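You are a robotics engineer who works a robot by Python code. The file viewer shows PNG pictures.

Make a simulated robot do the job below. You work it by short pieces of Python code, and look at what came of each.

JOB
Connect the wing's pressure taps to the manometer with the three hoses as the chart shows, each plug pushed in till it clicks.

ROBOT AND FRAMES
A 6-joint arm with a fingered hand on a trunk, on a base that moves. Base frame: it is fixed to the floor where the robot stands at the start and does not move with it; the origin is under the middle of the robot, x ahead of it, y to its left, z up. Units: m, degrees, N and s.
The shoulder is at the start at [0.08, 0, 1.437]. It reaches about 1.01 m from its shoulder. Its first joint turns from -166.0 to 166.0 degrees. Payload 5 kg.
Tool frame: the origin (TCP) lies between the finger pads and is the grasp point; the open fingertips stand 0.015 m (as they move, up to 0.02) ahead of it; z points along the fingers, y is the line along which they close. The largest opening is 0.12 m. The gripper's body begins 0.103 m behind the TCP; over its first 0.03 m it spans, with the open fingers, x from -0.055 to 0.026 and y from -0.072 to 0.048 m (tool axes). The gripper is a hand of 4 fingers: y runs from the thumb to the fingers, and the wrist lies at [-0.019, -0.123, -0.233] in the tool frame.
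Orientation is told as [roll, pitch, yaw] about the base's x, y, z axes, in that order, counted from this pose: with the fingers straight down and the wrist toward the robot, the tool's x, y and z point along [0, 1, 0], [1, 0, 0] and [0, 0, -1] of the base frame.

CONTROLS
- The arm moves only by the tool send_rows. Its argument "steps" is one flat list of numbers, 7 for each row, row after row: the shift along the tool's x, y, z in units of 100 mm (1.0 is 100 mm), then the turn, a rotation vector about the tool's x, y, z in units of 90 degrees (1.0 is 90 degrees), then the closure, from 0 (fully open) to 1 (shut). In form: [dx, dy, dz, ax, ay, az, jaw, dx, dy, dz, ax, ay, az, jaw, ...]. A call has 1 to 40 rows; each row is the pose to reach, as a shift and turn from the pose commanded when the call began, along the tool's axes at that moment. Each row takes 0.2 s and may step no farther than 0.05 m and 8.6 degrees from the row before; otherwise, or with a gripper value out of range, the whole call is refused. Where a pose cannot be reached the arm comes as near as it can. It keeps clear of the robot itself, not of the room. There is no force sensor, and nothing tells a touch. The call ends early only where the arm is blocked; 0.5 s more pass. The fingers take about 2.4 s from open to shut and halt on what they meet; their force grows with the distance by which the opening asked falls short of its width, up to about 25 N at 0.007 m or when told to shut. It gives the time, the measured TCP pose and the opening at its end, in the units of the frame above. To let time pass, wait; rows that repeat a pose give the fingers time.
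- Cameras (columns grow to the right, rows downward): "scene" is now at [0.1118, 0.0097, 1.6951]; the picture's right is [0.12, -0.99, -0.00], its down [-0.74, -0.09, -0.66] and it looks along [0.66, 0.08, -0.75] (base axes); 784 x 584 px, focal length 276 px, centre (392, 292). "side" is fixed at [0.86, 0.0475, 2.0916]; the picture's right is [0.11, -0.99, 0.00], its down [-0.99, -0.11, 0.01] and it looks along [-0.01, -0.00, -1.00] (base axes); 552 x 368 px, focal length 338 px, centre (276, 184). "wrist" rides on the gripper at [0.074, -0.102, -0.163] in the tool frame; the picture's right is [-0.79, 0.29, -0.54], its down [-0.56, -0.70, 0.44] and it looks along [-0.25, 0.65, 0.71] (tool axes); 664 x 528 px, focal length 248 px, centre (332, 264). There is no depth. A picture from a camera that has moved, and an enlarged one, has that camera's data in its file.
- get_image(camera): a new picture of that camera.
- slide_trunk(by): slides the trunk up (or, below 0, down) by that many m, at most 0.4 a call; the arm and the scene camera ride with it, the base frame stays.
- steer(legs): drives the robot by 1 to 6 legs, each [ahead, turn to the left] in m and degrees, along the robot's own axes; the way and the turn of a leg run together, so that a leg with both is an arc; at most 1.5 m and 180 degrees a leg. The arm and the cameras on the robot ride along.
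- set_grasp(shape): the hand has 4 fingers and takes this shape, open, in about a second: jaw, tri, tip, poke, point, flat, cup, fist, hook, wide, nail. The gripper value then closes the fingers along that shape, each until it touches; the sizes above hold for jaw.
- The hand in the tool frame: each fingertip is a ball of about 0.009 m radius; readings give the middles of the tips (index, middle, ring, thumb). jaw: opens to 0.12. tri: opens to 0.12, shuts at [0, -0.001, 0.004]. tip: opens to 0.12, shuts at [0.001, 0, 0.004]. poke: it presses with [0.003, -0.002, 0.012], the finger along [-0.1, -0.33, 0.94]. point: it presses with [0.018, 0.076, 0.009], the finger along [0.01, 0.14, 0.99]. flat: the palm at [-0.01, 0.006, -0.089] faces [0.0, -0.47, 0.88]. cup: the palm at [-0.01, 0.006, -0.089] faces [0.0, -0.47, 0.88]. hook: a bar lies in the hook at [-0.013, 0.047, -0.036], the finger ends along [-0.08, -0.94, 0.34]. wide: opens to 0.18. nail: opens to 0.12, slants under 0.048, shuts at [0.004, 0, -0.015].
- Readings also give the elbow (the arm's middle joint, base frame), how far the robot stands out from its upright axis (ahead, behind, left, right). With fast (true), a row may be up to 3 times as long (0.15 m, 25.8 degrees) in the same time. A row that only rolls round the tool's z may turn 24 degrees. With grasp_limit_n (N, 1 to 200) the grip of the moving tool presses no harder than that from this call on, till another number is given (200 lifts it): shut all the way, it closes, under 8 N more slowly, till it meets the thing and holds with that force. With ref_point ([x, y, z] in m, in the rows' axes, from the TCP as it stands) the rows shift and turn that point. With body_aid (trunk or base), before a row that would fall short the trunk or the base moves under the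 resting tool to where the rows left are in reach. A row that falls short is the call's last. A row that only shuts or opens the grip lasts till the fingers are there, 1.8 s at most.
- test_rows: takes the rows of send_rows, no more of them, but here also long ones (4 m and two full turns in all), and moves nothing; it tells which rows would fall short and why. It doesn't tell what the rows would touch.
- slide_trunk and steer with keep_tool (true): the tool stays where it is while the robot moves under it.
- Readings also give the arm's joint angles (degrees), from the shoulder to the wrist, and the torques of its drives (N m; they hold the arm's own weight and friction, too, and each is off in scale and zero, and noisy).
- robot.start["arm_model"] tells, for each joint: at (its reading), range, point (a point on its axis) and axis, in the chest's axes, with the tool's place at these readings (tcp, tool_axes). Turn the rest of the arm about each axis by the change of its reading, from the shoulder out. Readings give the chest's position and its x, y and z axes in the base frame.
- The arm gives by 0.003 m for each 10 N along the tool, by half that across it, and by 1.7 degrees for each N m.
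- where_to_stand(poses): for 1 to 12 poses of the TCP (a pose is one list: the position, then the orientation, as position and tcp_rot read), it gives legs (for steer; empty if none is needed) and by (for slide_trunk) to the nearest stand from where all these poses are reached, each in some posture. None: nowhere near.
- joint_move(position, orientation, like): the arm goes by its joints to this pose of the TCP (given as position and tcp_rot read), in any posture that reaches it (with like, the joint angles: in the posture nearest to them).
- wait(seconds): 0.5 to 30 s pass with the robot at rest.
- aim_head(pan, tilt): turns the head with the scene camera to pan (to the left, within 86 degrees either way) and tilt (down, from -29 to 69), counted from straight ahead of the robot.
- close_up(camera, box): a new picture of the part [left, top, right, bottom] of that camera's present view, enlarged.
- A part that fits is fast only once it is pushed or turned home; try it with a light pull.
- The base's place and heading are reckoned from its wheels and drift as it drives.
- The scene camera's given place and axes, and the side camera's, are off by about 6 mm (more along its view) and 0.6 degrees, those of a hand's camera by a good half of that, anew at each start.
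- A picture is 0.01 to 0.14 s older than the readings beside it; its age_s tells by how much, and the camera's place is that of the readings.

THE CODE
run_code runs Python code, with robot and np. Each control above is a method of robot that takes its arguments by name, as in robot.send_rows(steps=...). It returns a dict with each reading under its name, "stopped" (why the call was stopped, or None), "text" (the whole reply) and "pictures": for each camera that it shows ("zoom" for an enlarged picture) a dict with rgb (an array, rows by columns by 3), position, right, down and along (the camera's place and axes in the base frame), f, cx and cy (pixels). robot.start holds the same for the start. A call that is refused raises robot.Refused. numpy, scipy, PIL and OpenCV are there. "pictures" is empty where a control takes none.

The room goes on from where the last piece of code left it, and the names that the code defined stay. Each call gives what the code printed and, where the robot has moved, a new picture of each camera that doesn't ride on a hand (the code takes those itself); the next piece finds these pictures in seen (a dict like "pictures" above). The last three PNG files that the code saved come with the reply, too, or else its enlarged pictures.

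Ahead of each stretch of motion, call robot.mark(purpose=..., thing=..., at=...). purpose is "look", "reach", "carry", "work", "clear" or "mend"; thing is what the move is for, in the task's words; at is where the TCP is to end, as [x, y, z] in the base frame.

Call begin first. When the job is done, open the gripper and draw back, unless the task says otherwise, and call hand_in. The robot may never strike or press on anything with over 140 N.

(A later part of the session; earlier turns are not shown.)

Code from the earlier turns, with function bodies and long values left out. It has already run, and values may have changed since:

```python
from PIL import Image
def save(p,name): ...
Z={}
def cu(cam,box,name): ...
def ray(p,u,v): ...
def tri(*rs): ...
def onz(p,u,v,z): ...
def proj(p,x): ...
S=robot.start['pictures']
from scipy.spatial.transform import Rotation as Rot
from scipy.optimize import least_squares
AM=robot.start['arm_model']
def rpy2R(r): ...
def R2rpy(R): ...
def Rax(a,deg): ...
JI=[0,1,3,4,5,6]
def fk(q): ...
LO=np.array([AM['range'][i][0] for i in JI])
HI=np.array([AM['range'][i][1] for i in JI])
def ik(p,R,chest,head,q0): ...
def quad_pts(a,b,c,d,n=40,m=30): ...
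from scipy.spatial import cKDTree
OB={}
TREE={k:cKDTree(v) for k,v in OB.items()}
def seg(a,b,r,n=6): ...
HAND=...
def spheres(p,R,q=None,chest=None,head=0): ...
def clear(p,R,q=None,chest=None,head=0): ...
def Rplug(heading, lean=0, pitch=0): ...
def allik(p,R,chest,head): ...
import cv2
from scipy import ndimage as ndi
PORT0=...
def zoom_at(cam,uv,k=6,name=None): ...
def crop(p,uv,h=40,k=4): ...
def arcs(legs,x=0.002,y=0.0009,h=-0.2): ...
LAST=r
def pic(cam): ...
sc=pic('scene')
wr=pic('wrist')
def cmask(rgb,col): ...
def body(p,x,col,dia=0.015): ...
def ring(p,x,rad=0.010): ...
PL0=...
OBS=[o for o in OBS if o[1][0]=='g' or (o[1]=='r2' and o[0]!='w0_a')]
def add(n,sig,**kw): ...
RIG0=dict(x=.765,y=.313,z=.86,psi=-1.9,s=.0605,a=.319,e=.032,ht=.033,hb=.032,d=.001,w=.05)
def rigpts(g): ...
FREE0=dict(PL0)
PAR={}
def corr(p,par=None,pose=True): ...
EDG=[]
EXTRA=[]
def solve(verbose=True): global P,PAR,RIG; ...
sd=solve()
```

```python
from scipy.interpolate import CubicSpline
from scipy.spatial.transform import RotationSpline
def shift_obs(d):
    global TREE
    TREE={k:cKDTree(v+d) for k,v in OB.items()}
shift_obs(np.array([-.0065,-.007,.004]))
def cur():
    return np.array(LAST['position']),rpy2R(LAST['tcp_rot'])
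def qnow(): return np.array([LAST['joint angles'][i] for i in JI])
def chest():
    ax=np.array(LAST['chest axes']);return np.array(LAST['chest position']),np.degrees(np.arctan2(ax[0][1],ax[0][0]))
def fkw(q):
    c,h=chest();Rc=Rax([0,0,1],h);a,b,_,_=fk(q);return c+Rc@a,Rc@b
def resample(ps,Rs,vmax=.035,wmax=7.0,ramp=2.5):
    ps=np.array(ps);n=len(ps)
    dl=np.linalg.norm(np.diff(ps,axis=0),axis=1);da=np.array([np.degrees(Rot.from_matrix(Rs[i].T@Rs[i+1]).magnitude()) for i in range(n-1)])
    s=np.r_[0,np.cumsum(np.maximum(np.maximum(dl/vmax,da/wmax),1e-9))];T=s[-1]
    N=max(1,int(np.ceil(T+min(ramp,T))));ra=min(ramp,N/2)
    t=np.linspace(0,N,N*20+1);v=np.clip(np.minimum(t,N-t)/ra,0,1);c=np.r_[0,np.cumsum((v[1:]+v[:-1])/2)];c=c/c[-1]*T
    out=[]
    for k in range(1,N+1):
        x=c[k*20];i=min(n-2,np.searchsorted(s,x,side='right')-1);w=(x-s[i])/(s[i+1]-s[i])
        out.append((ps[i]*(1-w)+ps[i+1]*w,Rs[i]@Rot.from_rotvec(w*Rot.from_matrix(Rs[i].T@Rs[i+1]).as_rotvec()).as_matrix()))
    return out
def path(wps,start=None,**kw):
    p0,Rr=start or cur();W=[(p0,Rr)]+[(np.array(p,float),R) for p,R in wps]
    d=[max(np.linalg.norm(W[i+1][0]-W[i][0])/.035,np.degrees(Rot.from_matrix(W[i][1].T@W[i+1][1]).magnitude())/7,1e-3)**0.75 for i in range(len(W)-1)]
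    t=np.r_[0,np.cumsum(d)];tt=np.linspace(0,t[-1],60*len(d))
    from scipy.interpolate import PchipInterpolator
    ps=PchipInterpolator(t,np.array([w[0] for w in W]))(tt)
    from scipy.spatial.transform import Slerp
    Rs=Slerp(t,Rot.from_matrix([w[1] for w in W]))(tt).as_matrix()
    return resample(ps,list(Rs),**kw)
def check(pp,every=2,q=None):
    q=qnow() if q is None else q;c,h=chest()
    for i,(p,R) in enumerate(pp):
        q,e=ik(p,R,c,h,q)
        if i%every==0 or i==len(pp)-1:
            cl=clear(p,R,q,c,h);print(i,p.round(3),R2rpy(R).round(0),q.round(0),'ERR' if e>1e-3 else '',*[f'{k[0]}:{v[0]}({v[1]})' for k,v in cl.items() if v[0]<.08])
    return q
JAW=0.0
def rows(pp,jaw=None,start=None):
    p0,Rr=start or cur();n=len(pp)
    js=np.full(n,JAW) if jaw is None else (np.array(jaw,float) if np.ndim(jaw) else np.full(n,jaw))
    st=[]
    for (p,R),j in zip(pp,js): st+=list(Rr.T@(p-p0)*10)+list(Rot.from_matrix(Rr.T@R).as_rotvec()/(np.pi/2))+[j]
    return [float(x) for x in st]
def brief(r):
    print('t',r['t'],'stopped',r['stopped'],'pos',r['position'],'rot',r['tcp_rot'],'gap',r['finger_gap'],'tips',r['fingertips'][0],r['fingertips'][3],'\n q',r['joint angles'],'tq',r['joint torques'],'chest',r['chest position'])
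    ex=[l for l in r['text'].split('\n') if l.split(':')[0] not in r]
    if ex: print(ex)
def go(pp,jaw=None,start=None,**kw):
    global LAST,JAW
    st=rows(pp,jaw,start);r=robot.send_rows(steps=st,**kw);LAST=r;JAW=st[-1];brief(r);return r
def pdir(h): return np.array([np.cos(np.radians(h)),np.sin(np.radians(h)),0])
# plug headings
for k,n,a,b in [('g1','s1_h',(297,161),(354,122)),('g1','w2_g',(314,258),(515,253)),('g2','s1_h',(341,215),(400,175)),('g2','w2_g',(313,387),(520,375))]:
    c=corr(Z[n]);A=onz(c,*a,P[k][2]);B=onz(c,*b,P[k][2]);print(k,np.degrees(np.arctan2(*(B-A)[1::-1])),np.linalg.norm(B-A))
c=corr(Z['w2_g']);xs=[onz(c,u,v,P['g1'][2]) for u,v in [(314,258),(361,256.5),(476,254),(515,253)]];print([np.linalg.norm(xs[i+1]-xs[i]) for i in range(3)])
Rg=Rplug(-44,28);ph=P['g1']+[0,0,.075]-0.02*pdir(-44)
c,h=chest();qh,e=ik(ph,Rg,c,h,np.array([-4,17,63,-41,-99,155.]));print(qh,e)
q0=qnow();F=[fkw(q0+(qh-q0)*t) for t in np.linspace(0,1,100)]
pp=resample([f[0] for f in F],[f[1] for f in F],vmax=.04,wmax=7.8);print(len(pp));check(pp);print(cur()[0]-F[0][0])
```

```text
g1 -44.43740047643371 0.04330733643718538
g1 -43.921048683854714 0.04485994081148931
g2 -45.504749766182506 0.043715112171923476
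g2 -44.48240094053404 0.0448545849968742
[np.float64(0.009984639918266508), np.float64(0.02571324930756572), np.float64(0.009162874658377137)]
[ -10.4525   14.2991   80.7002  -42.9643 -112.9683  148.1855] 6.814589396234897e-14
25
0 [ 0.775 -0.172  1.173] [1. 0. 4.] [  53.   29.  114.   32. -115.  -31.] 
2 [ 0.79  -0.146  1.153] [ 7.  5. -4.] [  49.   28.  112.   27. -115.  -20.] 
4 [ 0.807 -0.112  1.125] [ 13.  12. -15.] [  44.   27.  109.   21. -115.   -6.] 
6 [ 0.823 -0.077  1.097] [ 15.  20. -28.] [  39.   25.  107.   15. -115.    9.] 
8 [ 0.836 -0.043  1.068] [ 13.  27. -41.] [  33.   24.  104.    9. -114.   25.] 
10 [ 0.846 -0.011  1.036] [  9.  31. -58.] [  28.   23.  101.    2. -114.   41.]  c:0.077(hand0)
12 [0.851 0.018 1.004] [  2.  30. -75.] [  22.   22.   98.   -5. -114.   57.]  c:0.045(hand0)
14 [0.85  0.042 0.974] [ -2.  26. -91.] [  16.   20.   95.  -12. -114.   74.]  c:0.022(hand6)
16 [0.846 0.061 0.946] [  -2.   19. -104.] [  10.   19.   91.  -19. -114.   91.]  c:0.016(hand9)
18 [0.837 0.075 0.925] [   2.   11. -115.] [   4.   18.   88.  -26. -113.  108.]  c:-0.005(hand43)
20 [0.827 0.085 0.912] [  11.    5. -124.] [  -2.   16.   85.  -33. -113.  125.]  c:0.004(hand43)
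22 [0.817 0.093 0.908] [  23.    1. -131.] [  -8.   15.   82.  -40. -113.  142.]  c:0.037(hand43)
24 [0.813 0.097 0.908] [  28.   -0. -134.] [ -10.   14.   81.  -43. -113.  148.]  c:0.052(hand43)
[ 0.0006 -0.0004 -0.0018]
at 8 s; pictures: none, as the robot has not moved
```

```python
ph=P['g1']+[0,0,.055]-0.02*pdir(-44)
qh,e=ik(ph,Rg,c,h,np.array([-4,17,63,-41,-99,155.]));print(qh,e)
def jpath(q0,q1,bump=np.zeros(6),t0=0,t1=1,**kw):
    F=[fkw(q0+(q1-q0)*t+np.array(bump)*4*t*(1-t)) for t in np.linspace(t0,t1,100)]
    return resample([f[0] for f in F],[f[1] for f in F],**kw)
bump=[0,-11,0,0,3,6]
pp=jpath(q0,qh,bump,vmax=.04,wmax=7.8);print(len(pp));check(pp)
print(robot.test_rows(steps=rows(pp))['text'])
```

```text
[ -10.4525   14.4688   77.106   -42.0432 -110.4434  150.6757] 5.997111480528557e-09
26
0 [ 0.774 -0.172  1.172] [1. 0. 4.] [  53.   28.  114.   32. -115.  -31.] 
2 [ 0.78  -0.143  1.137] [ 8.  5. -4.] [  50.   26.  112.   28. -114.  -21.] 
4 [ 0.786 -0.104  1.093] [ 15.  13. -14.] [  46.   22.  110.   23. -113.   -8.] 
6 [ 0.788 -0.066  1.051] [ 17.  22. -25.] [  41.   19.  107.   18. -112.    6.] 
8 [ 0.787 -0.03   1.008] [ 16.  31. -38.] [  37.   16.  104.   12. -112.   21.] 
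10 [0.783 0.003 0.967] [  9.  36. -55.] [  31.   14.  101.    6. -111.   37.] 
12 [0.776 0.03  0.927] [ -0.  37. -74.] [  26.   12.   98.    0. -110.   53.]  c:0.063(hand43)
14 [0.768 0.049 0.892] [ -8.  32. -91.] [  20.   10.   95.   -7. -110.   70.]  c:0.026(hand43)
16 [0.763 0.061 0.866] [ -10.   23. -104.] [  14.   10.   91.  -14. -109.   87.]  c:0.005(hand43)
18 [0.764 0.068 0.851] [  -6.   14. -114.] [   7.   10.   87.  -21. -109.  104.]  c:0.009(hand43)
20 [0.774 0.073 0.851] [   3.    5. -122.] [   1.   11.   84.  -29. -110.  121.]  c:0.021(hand43)
22 [0.792 0.082 0.865] [  16.    1. -129.] [  -5.   12.   80.  -36. -110.  137.]  c:0.037(hand43)
24 [0.811 0.095 0.885] [  27.   -0. -133.] [ -10.   14.   77.  -41. -110.  149.]  c:0.053(hand43)
25 [0.813 0.097 0.888] [  28.   -0. -134.] [ -10.   14.   77.  -42. -110.  151.]  c:0.056(hand43)
every row is in reach
fingertips at the last pose, as now bent (base frame): [[0.77, 0.05, 0.884], [0.79, 0.125, 0.932], [0.776, 0.144, 0.931], [0.862, 0.147, 0.887]]
at 8 s; pictures: scene, side
```

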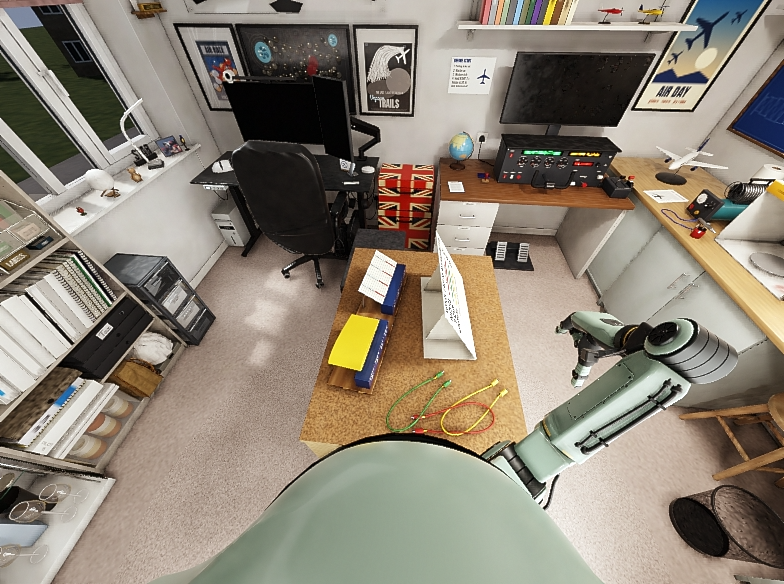

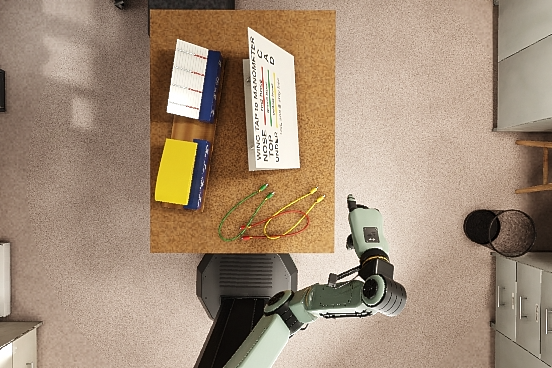

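```python
from scipy.optimize import minimize
AXS=[np.array(AM['axis'][i])/np.linalg.norm(AM['axis'][i]) for i in JI];PTS=[np.array(AM['point'][i]) for i in JI]
KS=[np.array([[0,-a[2],a[1]],[a[2],0,-a[0]],[-a[1],a[0],0]]) for a in AXS];AT=np.array([AM['at'][i] for i in JI]);TCP0=np.array(AM['tcp']);TA=np.array(AM['tool_axes']).T
uu,_,vt=np.linalg.svd(TA);TA=uu@vt
def fk(q):
    R=np.eye(3);t=np.zeros(3);pts=[];axs=[];d=np.radians(q-AT);sn=np.sin(d);cs=1-np.cos(d)
    for k in range(6):
        p=PTS[k];pts.append(R@p+t);axs.append(R@AXS[k]);Ri=np.eye(3)+sn[k]*KS[k]+cs[k]*KS[k]@KS[k];t=t+R@(p-Ri@p);R=R@Ri
    return R@TCP0+t,R@TA,pts,axs
HC=np.array([c for c,r in HAND]);HR=np.array([r for c,r in HAND])
def allsp(q,c,Rc):
    a,b,pts,ax=fk(q);w=pts[4];t=np.linspace(0,1,8)[:,None]
    C=np.vstack([a+HC@b.T,w+np.outer([-.03,0,.03],ax[4]),pts[2]*(1-t)+w*t])
    return c+C@Rc.T,np.r_[HR,[.055]*3,[.06]*8],c+Rc@a,Rc@b
def plan(q0,q1,margin=.045,zmin=.885,init=None):
    c,h=chest();Rc=Rax([0,0,1],h);T=np.linspace(0,1,21)
    tr=cKDTree(np.vstack([t.data for t in TREE.values()]))
    def Q(x,t): x=x.reshape(2,6);return q0+(q1-q0)*t+4*t*(1-t)*(x[0]+x[1]*(2*t-1))
    def f(x):
        r=[];ps=[]
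        for t in T:
            q=Q(x,t);C,rr,p,R=allsp(q,c,Rc);d=tr.query(C)[0]-rr;ps.append(p)
            r+=[300*max(0,margin-d.min()),300*max(0,zmin-p[2]),300*max(0,zmin-.02-(C[:,2]-rr).min()),np.maximum(0,q-(HI-3)).sum()*1+np.maximum(0,LO+3-q).sum()*1]
        ps=np.array(ps);r+=list(np.diff(ps,axis=0).ravel()*15)+list(np.diff(ps,2,axis=0).ravel()*30)+list(x*.02)
        return np.array(r)
    s=least_squares(f,np.zeros(12) if init is None else init,diff_step=None,max_nfev=40,x_scale=10)
    return lambda t:Q(s.x,t)
def qpath(Qf,t0=0,t1=1,**kw):
    F=[fkw(Qf(t)) for t in np.linspace(t0,t1,100)]
    return resample([f[0] for f in F],[f[1] for f in F],**kw)
Qf=plan(q0,qh);pp=qpath(Qf,vmax=.04,wmax=7.8);check(pp)
```

```text
0 [ 0.772 -0.18   1.177] [0. 0. 4.] [  54.   29.  114.   32. -115.  -31.] 
2 [ 0.761 -0.211  1.181] [ 2.  1. -8.] [  57.   30.  114.   28. -114.  -24.] 
4 [ 0.75  -0.244  1.182] [  6.   2. -22.] [  59.   31.  112.   23. -113.  -14.] 
6 [ 0.746 -0.266  1.176] [  9.   6. -37.] [  59.   32.  110.   17. -112.   -3.] 
8 [ 0.752 -0.275  1.16 ] [ 12.  10. -50.] [  58.   32.  107.   11. -111.    9.] 
10 [ 0.772 -0.263  1.131] [ 12.  16. -64.] [  54.   31.  103.    4. -111.   23.] 
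12 [ 0.804 -0.221  1.085] [  9.  22. -78.] [  46.   30.   98.   -4. -111.   40.] 
14 [ 0.83  -0.164  1.039] [  3.  24. -90.] [  38.   28.   93.  -10. -112.   54.] 
16 [ 0.843 -0.101  0.995] [ -3.  22. -99.] [  29.   26.   88.  -16. -112.   67.] 
18 [ 0.845 -0.036  0.954] [  -6.   17. -106.] [  20.   24.   84.  -22. -113.   81.]  c:0.055(hand0)
20 [0.834 0.029 0.914] [  -5.    8. -113.] [   9.   21.   80.  -28. -113.   98.]  c:0.005(hand39)
22 [0.816 0.079 0.885] [   4.   -1. -119.] [  -2.   18.   77.  -34. -113.  119.]  c:0.022(hand43)
24 [0.81  0.097 0.88 ] [  17.   -3. -127.] [  -8.   16.   76.  -39. -112.  137.]  c:0.053(hand43)
26 [0.813 0.097 0.887] [  27.   -0. -133.] [ -10.   15.   77.  -42. -111.  149.]  c:0.056(hand43)
27 [0.813 0.097 0.888] [  28.   -0. -134.] [ -10.   14.   77.  -42. -110.  151.]  c:0.056(hand43)
at 8 s; pictures: none, as the robot has not moved
```

```python
def plan(q0,q1,margin=.045,zmin=.885,inits=None,verbose=True):
    c,h=chest();Rc=Rax([0,0,1],h);T=np.linspace(0,1,25)
    tr=cKDTree(np.vstack([t.data for t in TREE.values()]))
    def Q(x,t): x=x.reshape(2,6);return q0+(q1-q0)*t+4*t*(1-t)*(x[0]+x[1]*(2*t-1))
    def f(x):
        r=[];ps=[]
        for t in T:
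            q=Q(x,t);C,rr,p,R=allsp(q,c,Rc);d=tr.query(C)[0]-rr;ps.append(p)
            r+=[200*max(0,margin-d.min()),300*max(0,zmin-p[2]),300*max(0,zmin-.02-(C[:,2]-rr).min()),np.maximum(0,q-(HI-2)).sum()*1+np.maximum(0,LO+2-q).sum()*1]
        ps=np.array(ps);r+=list(np.diff(ps,axis=0).ravel()*15)+list(np.diff(ps,2,axis=0).ravel()*30)+list(x*.015)
        return np.array(r)
    best=None
    for x0 in (inits or [np.zeros(12)]):
        s=least_squares(f,np.array(x0,float),max_nfev=60,x_scale=10)
        if verbose: print(round(s.cost,2),s.x.round(0))
        if best is None or s.cost<best.cost: best=s
    return lambda t:Q(best.x,t)
Qf=plan(q0,qh,margin=.04,inits=[[0,-10,5,-10,3,40,0,0,0,0,0,0],[-10,-12,8,-10,3,30,0,0,0,0,0,0],[5,-8,4,-20,3,50,0,0,0,0,0,0]]);pp=qpath(Qf,vmax=.04,wmax=7.8);check(pp)
```

```text
3.12 [ -4. -12.  21. -19.   7.  -2.  -8.  -1.   1.  -8.  -6.  -2.]
3.12 [ -4. -12.  21. -19.   7.  -2.  -8.  -1.   1.  -8.  -6.  -2.]
3.25 [ -4. -14.  20. -21.   7.  34. -10.  -3.   2.  -3.  -5.   3.]
0 [ 0.774 -0.174  1.174] [0. 0. 4.] [  53.   28.  115.   32. -115.  -31.] 
2 [ 0.781 -0.159  1.157] [ 3.  1. -7.] [  51.   25.  117.   25. -112.  -21.] 
4 [ 0.789 -0.135  1.133] [  6.   4. -22.] [  46.   21.  119.   16. -109.   -7.] 
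6 [ 0.797 -0.107  1.108] [  8.   7. -36.] [  40.   18.  120.    6. -107.    8.] 
8 [ 0.803 -0.075  1.081] [  8.   9. -51.] [  32.   14.  120.   -5. -106.   25.] 
10 [ 0.808 -0.04   1.052] [  8.  10. -66.] [  24.   12.  119.  -16. -106.   43.] 
12 [ 0.812 -0.005  1.022] [  8.   8. -81.] [  15.   10.  115.  -27. -106.   63.] 
14 [0.814 0.029 0.991] [ 10.   4. -95.] [   6.    9.  109.  -35. -108.   85.]  c:0.061(hand6)
16 [0.817 0.06  0.959] [  15.    1. -109.] [  -2.    9.  100.  -41. -109.  107.]  c:0.041(hand43)
18 [0.817 0.085 0.923] [  22.   -1. -122.] [  -8.   12.   89.  -44. -110.  131.]  c:0.044(hand43)
20 [0.814 0.096 0.892] [  27.   -0. -133.] [ -10.   14.   78.  -42. -110.  148.]  c:0.055(hand43)
21 [0.813 0.097 0.888] [  28.   -0. -134.] [ -10.   14.   77.  -42. -110.  151.]  c:0.056(hand43)
at 8 s; pictures: none, as the robot has not moved
```

```python
robot.mark(purpose='reach',thing='green hose plug',at=[float(x) for x in P['g1']])
n=len(pp);go(pp,jaw=np.minimum(0.72,np.linspace(0.05,0.95,n)))
NP=[3]
def wpose(pts=(),k=3,show=True):
    NP[0]+=1;tag='w%d'%NP[0];w=pic('wrist');w['pose']=tag;w['ep']=1;Z[tag]=w;w['tcp']=cur();w['tips']=np.array(LAST['fingertips'])
    if show: save(w,'a.png')
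    for i,x in enumerate(pts):
        p=zoom_at('wrist',proj(corr(w),x),k,tag+'_%d'%i);p['pose']=tag;p['ep']=1;p['tcp']=w['tcp'];p['tips']=w['tips']
        if show and i<2: save(p,'bc'[i]+'.png')
    print(tag);return tag
t=wpose([(P['g1']+P['g2'])/2,(P['y1']+P['y2'])/2],4)
```

```text
t 12.7 stopped None pos [0.814, 0.0968, 0.8903] rot [28.0, 0.0, -133.9] gap 0.0354 tips [-0.0005, 0.0266, 0.0049] [0.0004, -0.0275, 0.0027] 
 q [-10.6, 14.3, 0.0, 77.6, -42.1, -110.7, 150.6] tq [1.4, 18.85, -0.71, 5.34, -1.46, -0.71, 0.46] chest [0.2661, 0.136, 1.4984]
w4
at 13 s; pictures: scene, side, a.png, b.png, c.png
```

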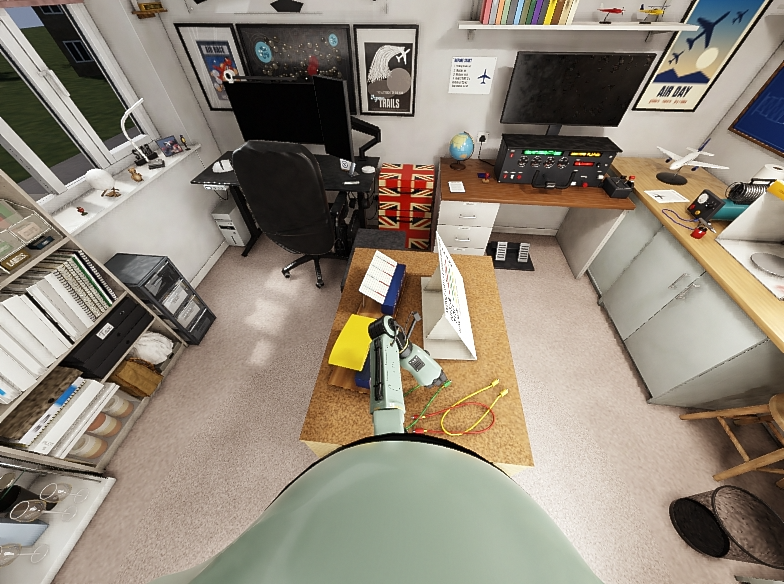

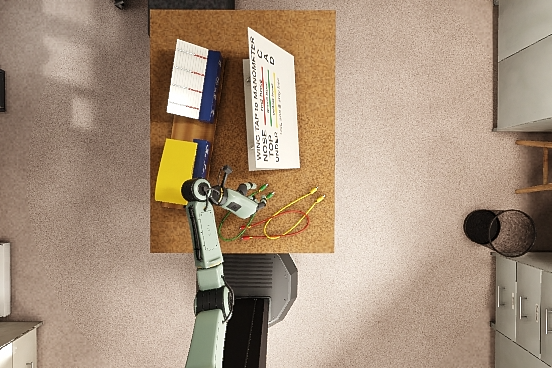

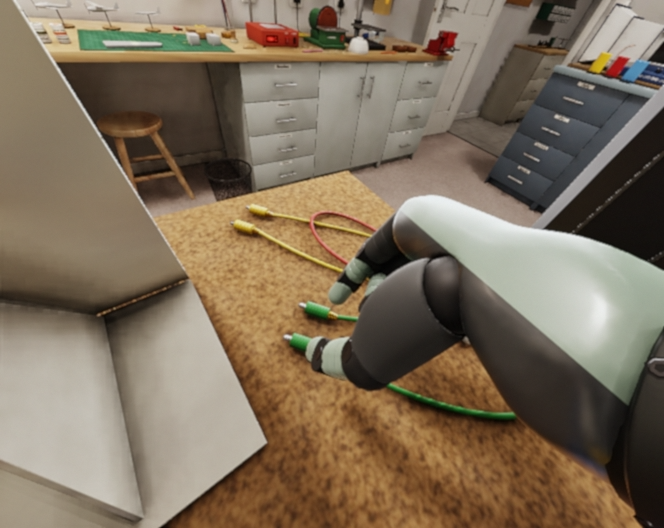

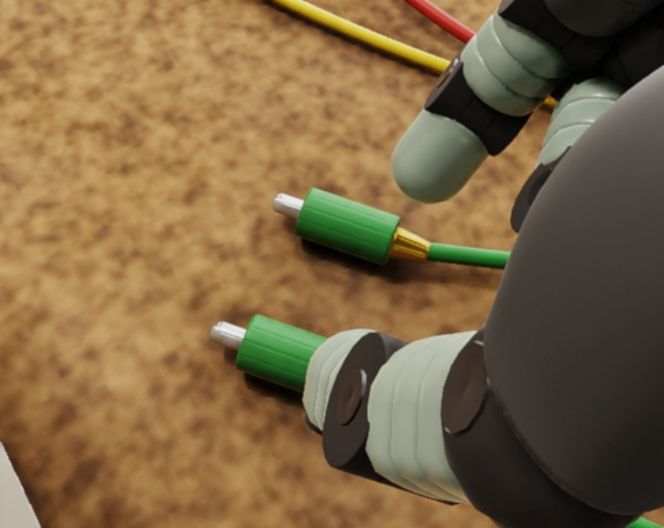

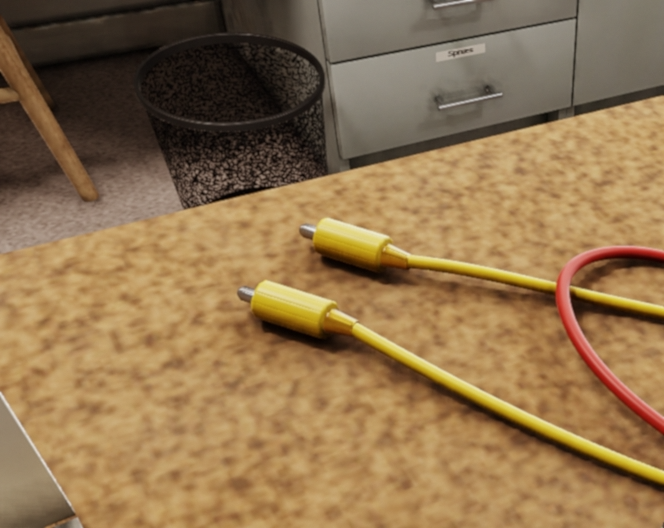

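```python
from PIL import ImageDraw
def overlay(p,items,name,k=1):
    c=corr(p);im=Image.fromarray(p['rgb']).resize((p['rgb'].shape[1]*k,p['rgb'].shape[0]*k),Image.BICUBIC);d=ImageDraw.Draw(im)
    for it in items:
        if it[0]=='pt':
            u,v=proj(c,it[1])*k;d.line([u-5,v,u+5,v],fill=it[2]);d.line([u,v-5,u,v+5],fill=it[2])
        if it[0]=='line': d.line([tuple(proj(c,x)*k) for x in it[1]],fill=it[2])
        if it[0]=='ball':
            x=np.array(it[1]);a=x-c['position'];a/=np.linalg.norm(a);d.line([tuple(proj(c,y)*k) for y in circ(x,a,it[3])],fill=it[2])
    if name: im.save(name)
    return im
def circ(x,a,r,n=40):
    e1=np.cross(a,[.3,.5,.8]);e1/=np.linalg.norm(e1);e2=np.cross(a,e1);t=np.linspace(0,2*np.pi,n)
    return x+r*(np.outer(np.cos(t),e1)+np.outer(np.sin(t),e2))
def tipsw(p=None):
    pos,R=cur() if p is None else p['tcp'];tp=np.array(LAST['fingertips']) if p is None else p['tips'];return pos+tp@R.T
print(body(Z['w4_0'],P['g2'],'g'),proj(corr(Z['w4_0']),P['g2']),proj(corr(Z['w4_1']),P['y1']),proj(corr(Z['w4_1']),P['y2']),proj(corr(Z['w4']),P['cb']))
T=tipsw()
overlay(Z['w4_0'],[('ball',T[0],'red',.009),('pt',T[0],'red'),('ball',T[3],'red',.009),('pt',P['g2'],'white'),('pt',P['g1'],'white')],'a.png',2)
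ps=zoom_at('side',proj(corr(Z['t_hose']|S['side']),T[0]),6,'t4');ps['ep']=1;ps['pose']='t'
overlay(ps,[('ball',T[0],'red',.009),('ball',T[3],'red',.009),('pt',P['g2'],'white'),('pt',P['g1'],'white')],'b.png',2)
```

```text
[345.9306 225.9271] [356.6738 203.3446] [301.8552 297.1862] [360.1314 233.1457] [269.3654 436.3623]
at 13 s; pictures: a.png, b.png
```

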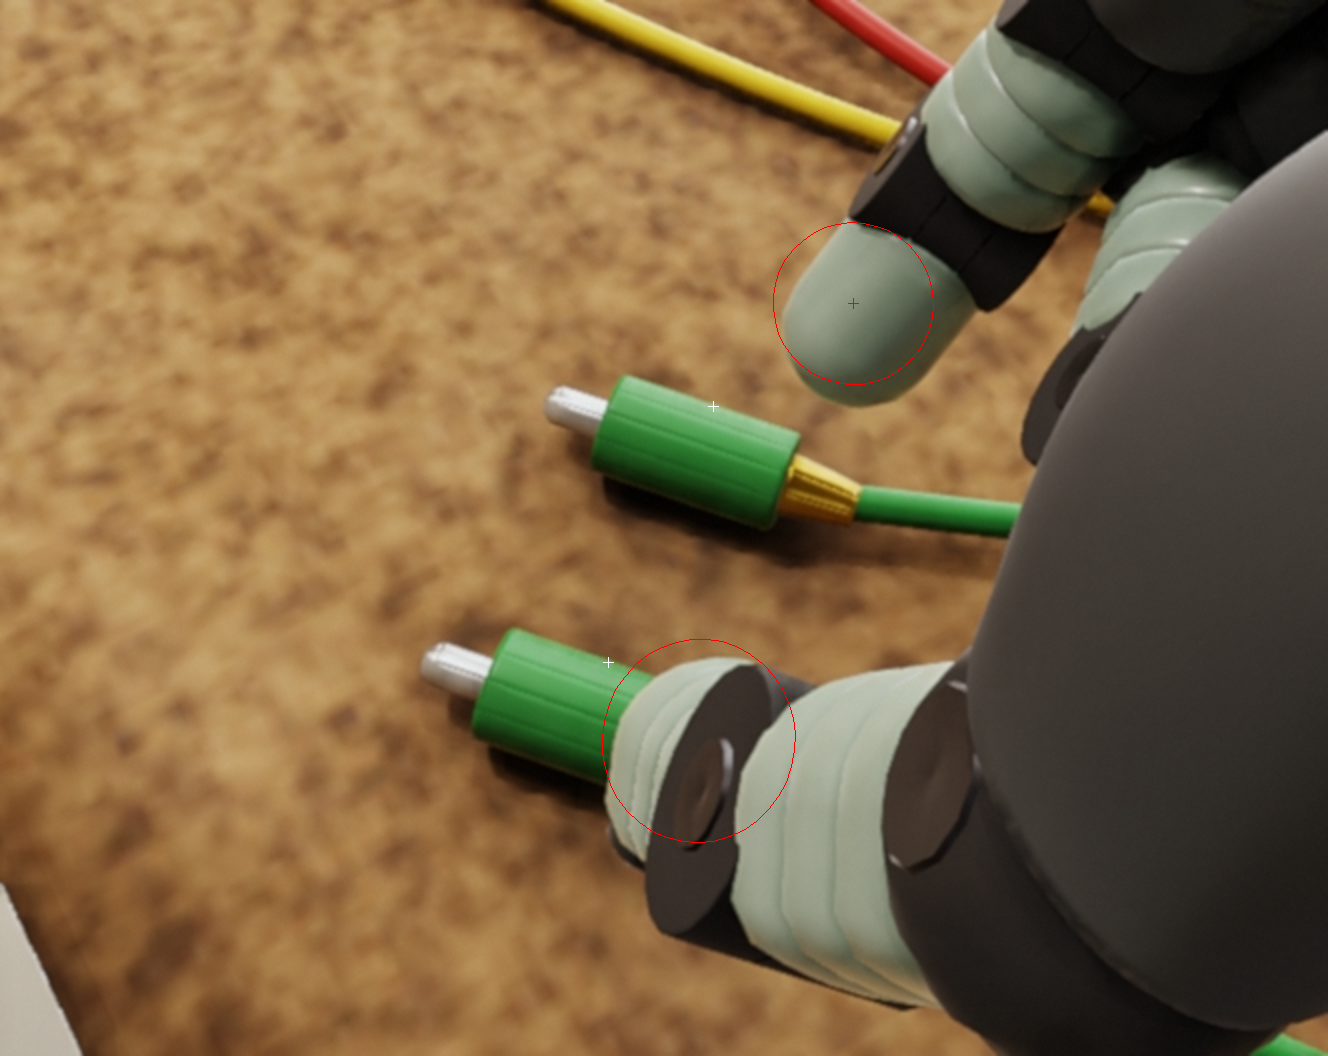

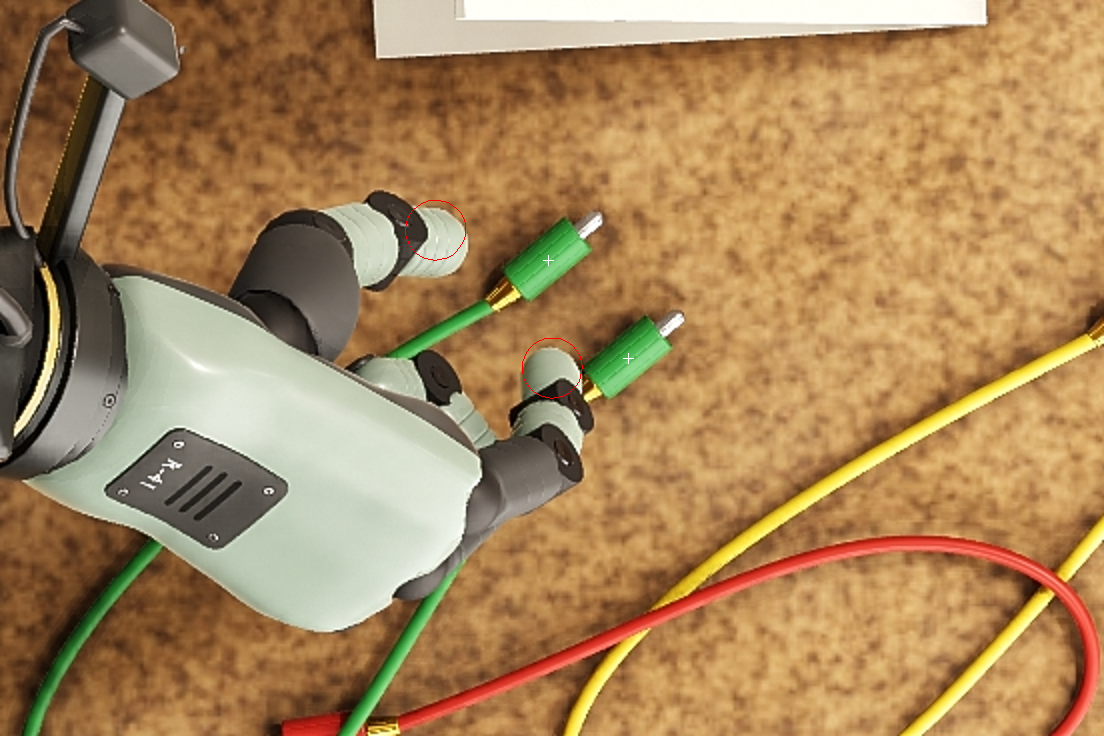

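```python
def addtip(n,x,uv,sig):
    x=np.array(x);uv=np.array(uv,float);EXTRA.append(lambda par,Pp:(proj(corr(Z[n],par,pose=False),x)-uv)/sig)
addtip('w4_0',T[0],(430.5,164),2.5);addtip('t4',T[0],(276,188.5),1.5);addtip('t4',T[3],(218.5,121.5),2.0)
add('w4_0',1.5,g2=(347,226));add('w4_1',1.5,y1=(294,309),y2=(351,245));add('w4',0.8,cb=(266,443))
# front-face centres and pin tips
FREE0['g1t']=P['g1']+.022*pdir(-44);FREE0['g2t']=P['g2']+.022*pdir(-45)
add('w4_0',2,g1t=(212,330),g2t=(273.5,201));add('w2_g',2,g1t=(515,253),g2t=(520,375));add('t4',1.2,g1t=(300.5,107),g2t=(341,157));add('s1_h',1.5,g1t=(354,122),g2t=(400,175))
sd=solve()
for k in FREE0: print(k,P[k],sd['pt_'+k])
```

```text
rms 0.43 rig {'x': 0.7622, 'y': 0.3066, 'z': 0.8612, 'psi': -2.102, 's': 0.0601, 'a': 0.3203, 'e': 0.0338, 'ht': 0.0333, 'hb': 0.0268, 'd': 0.0006, 'w': 0.0482} sd [0.0012 0.0012 0.0024 0.2036]
cam_scene [-0.      0.003   0.0048  0.0015  0.0012  0.0042] [0.003  0.0024 0.003  0.0021 0.003  0.0033]
cam_side [ 0.0037  0.0001 -0.0085 -0.0038  0.004   0.0009] [0.0067 0.0061 0.0042 0.0049 0.0054 0.0034]
cam_wrist [-0.0015 -0.0039  0.001  -0.0003  0.0018 -0.0045] [0.0008 0.0008 0.0016 0.0022 0.0026 0.003 ]
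odo [-0.002   0.0017 -0.0043] [0.0015 0.0018 0.0014]
g1 [0.8305 0.0834 0.8303] [0.0006 0.0007 0.0021]
g2 [0.803  0.0552 0.8295] [0.0006 0.0007 0.0019]
y1 [ 0.8412 -0.106   0.8294] [0.0007 0.0009 0.0018]
y2 [ 0.8126 -0.1347  0.8292] [0.0007 0.001  0.0018]
r2 [0.6351 0.127  0.8286] [0.0012 0.001  0.0026]
cb [0.8883 0.1447 0.8231] [0.0008 0.0008 0.0024]
g1t [0.8468 0.0686 0.8285] [0.0006 0.0007 0.0021]
g2t [0.8188 0.0399 0.829 ] [0.0006 0.0007 0.002 ]
at 13 s; pictures: none, as the robot has not moved
```

```python
TIPC=np.array([0,-0.0004,0.004])
Rg=Rplug(-43.5,28)
gp=np.array([*(P['g1'][:2]-0.002*pdir(-43.5)[:2]),0.8345])
pg=gp-Rg@TIPC
pp=path([(pg+[0,0,.02]-0.004*pdir(-43.5),Rg),(pg,Rg)],vmax=.014);check(pp,3)
go(pp,jaw=0.80)
t=wpose([gp],6)
T=tipsw();print(T[[0,3]])
overlay(Z[t+'_0'],[('ball',T[0],'red',.009),('ball',T[3],'red',.009),('pt',P['g2'],'white'),('pt',P['g1'],'white'),('pt',P['g1t'],'red'),('pt',P['g2t'],'red')],'b.png',2)
def side_at(x,name,k=6):
    p=zoom_at('side',proj(corr(dict(S['side'],cam='side')),x),k,name);p['ep']=1;p['pose']='t';return p
overlay(side_at(gp,'t5'),[('ball',T[0],'red',.009),('ball',T[3],'red',.009)],'c.png',2)
```

```text
0 [0.815 0.096 0.888] [  28.    0. -134.] [ -10.   15.   77.  -42. -110.  151.]  c:0.055(hand43)
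3 [0.824 0.089 0.859] [  28.    0. -134.] [  -9.   16.   70.  -41. -105.  153.]  c:0.061(hand43) w:0.061(wrist)
6 [0.827 0.086 0.838] [  28.   -0. -134.] [  -9.   17.   64.  -41. -102.  156.]  c:0.069(hand43) w:0.044(wrist) b:0.066(wrist)
t 14.5 stopped None pos [0.8262, 0.0862, 0.8358] rot [28.0, 0.1, -133.8] gap 0.0214 tips [0.0016, 0.0212, 0.0051] [0.0002, -0.022, 0.0038] 
 q [-8.9, 17.2, 0.0, 64.5, -40.6, -101.9, 156.2] tq [1.06, 18.97, -0.81, 5.67, -1.23, -1.09, 0.46] chest [0.266, 0.1361, 1.4984]
w5
[[0.8143 0.0683 0.832 ]
 [0.8428 0.1007 0.8326]]
at 14 s; pictures: scene, side, a.png, b.png, c.png
```

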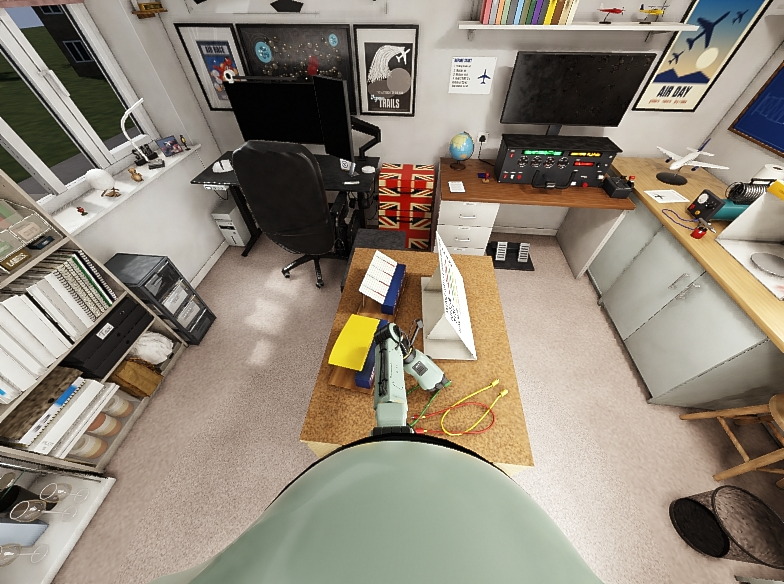

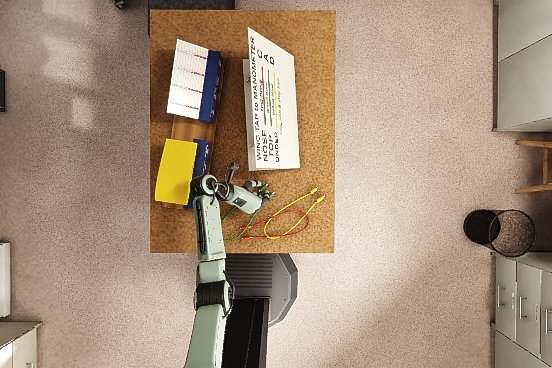

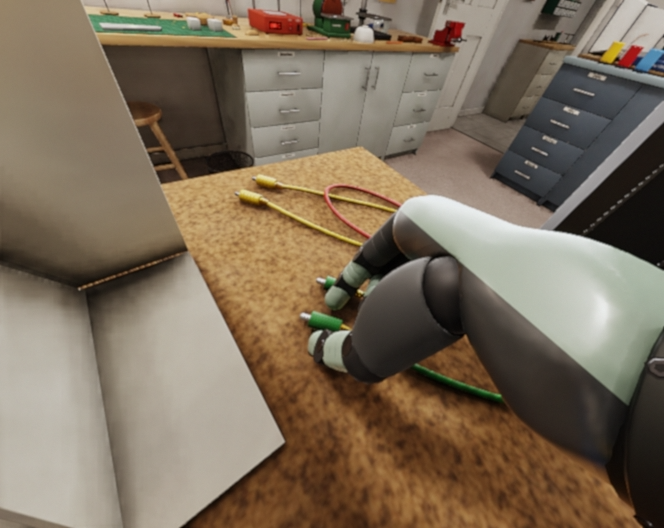

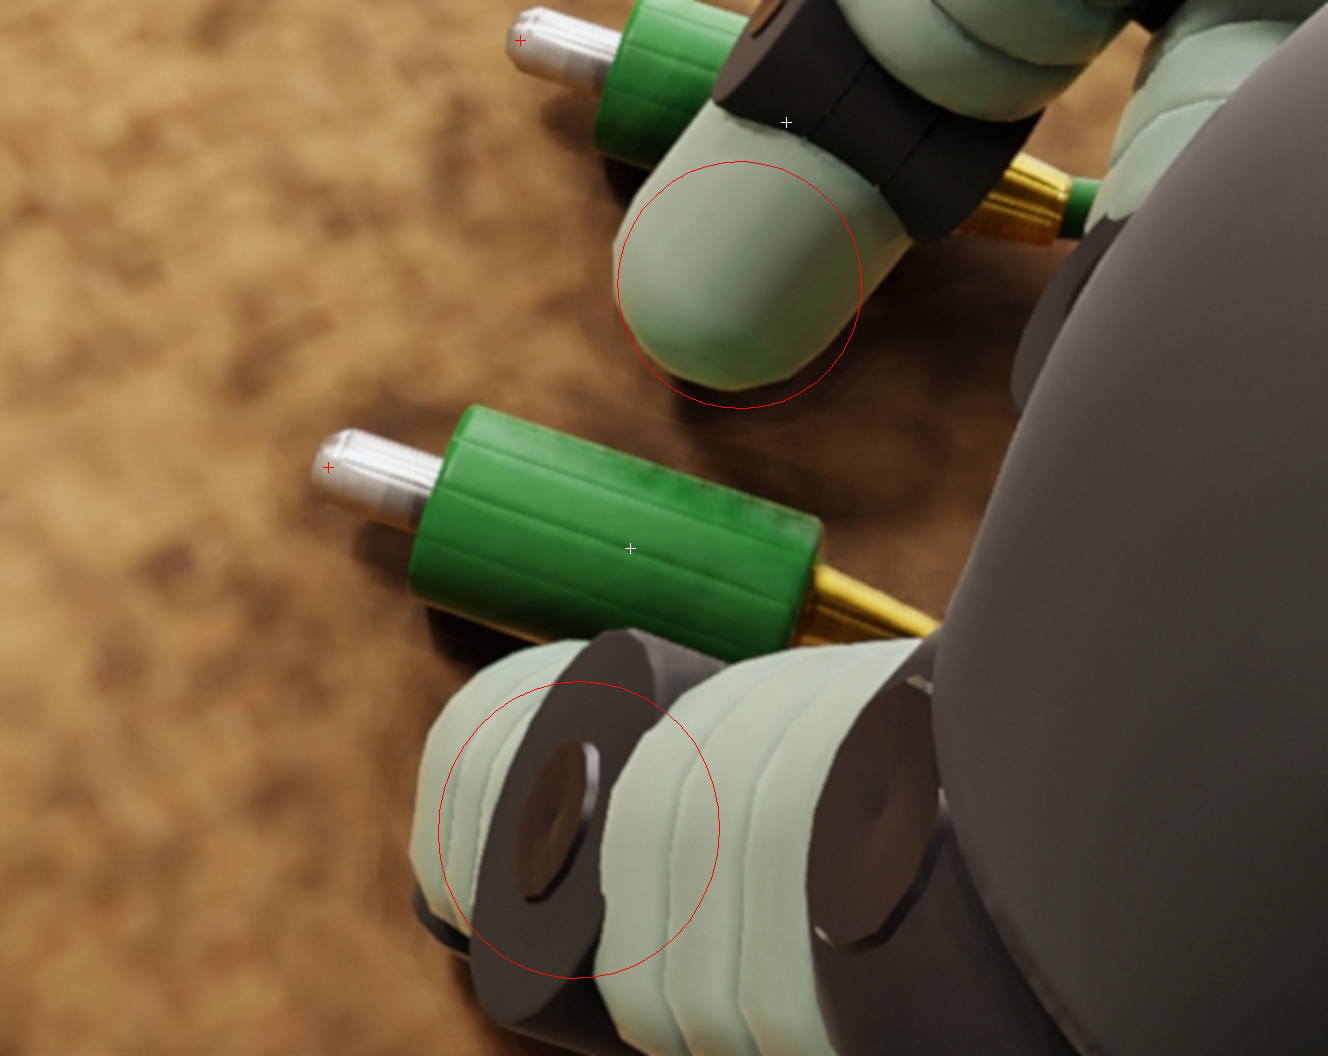

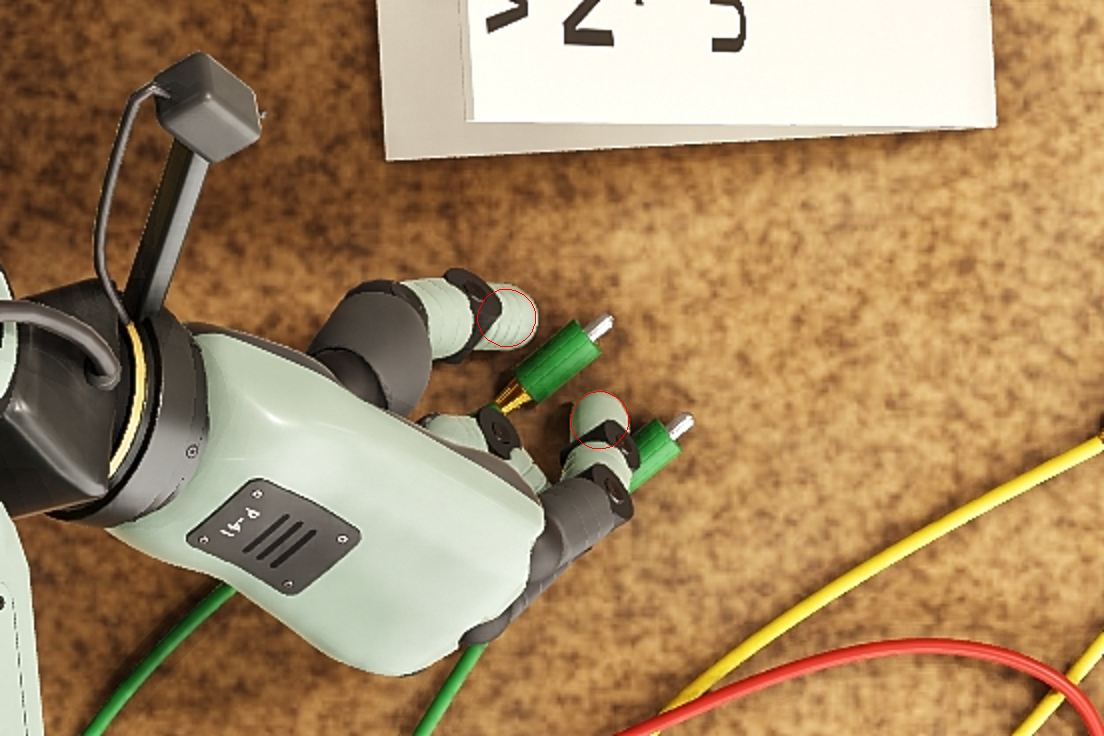

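```python
add('w5_0',2,g1t=(158,231.5),g2t=(255,18),g1=(311,277));add('w5',0.8,cb=(285,442),y1=(251.5,198),y2=(266,181.5))
p0,Rr=cur()
go([(p0+[0,0,-.001],Rr)]*3,jaw=[0.84,1,1])
t=wpose([gp],6)
T=tipsw();print(T[[0,3]])
overlay(Z[t+'_0'],[('ball',T[0],'red',.009),('ball',T[3],'red',.009),('pt',P['g2'],'white'),('pt',P['g1'],'white'),('pt',P['g1t'],'red'),('pt',P['g2t'],'red')],'b.png',2)
overlay(side_at(gp,'t6'),[('ball',T[0],'red',.009),('ball',T[3],'red',.009)],'c.png',2)
```

```text
t 15.7 stopped None pos [0.8284, 0.0871, 0.8372] rot [28.3, 0.2, -133.9] gap 0.0124 tips [0.0033, 0.0067, 0.0019] [0.0024, -0.0058, -0.0007] 
 q [-9.0, 17.3, 0.0, 64.7, -40.7, -102.1, 156.2] tq [1.05, 16.17, -1.05, 2.37, 0.27, -0.28, 0.22] chest [0.2646, 0.1349, 1.4966]
w6
[[0.8265 0.0796 0.8371]
 [0.8337 0.09   0.839 ]]
at 16 s; pictures: scene, side, a.png, b.png, c.png
```

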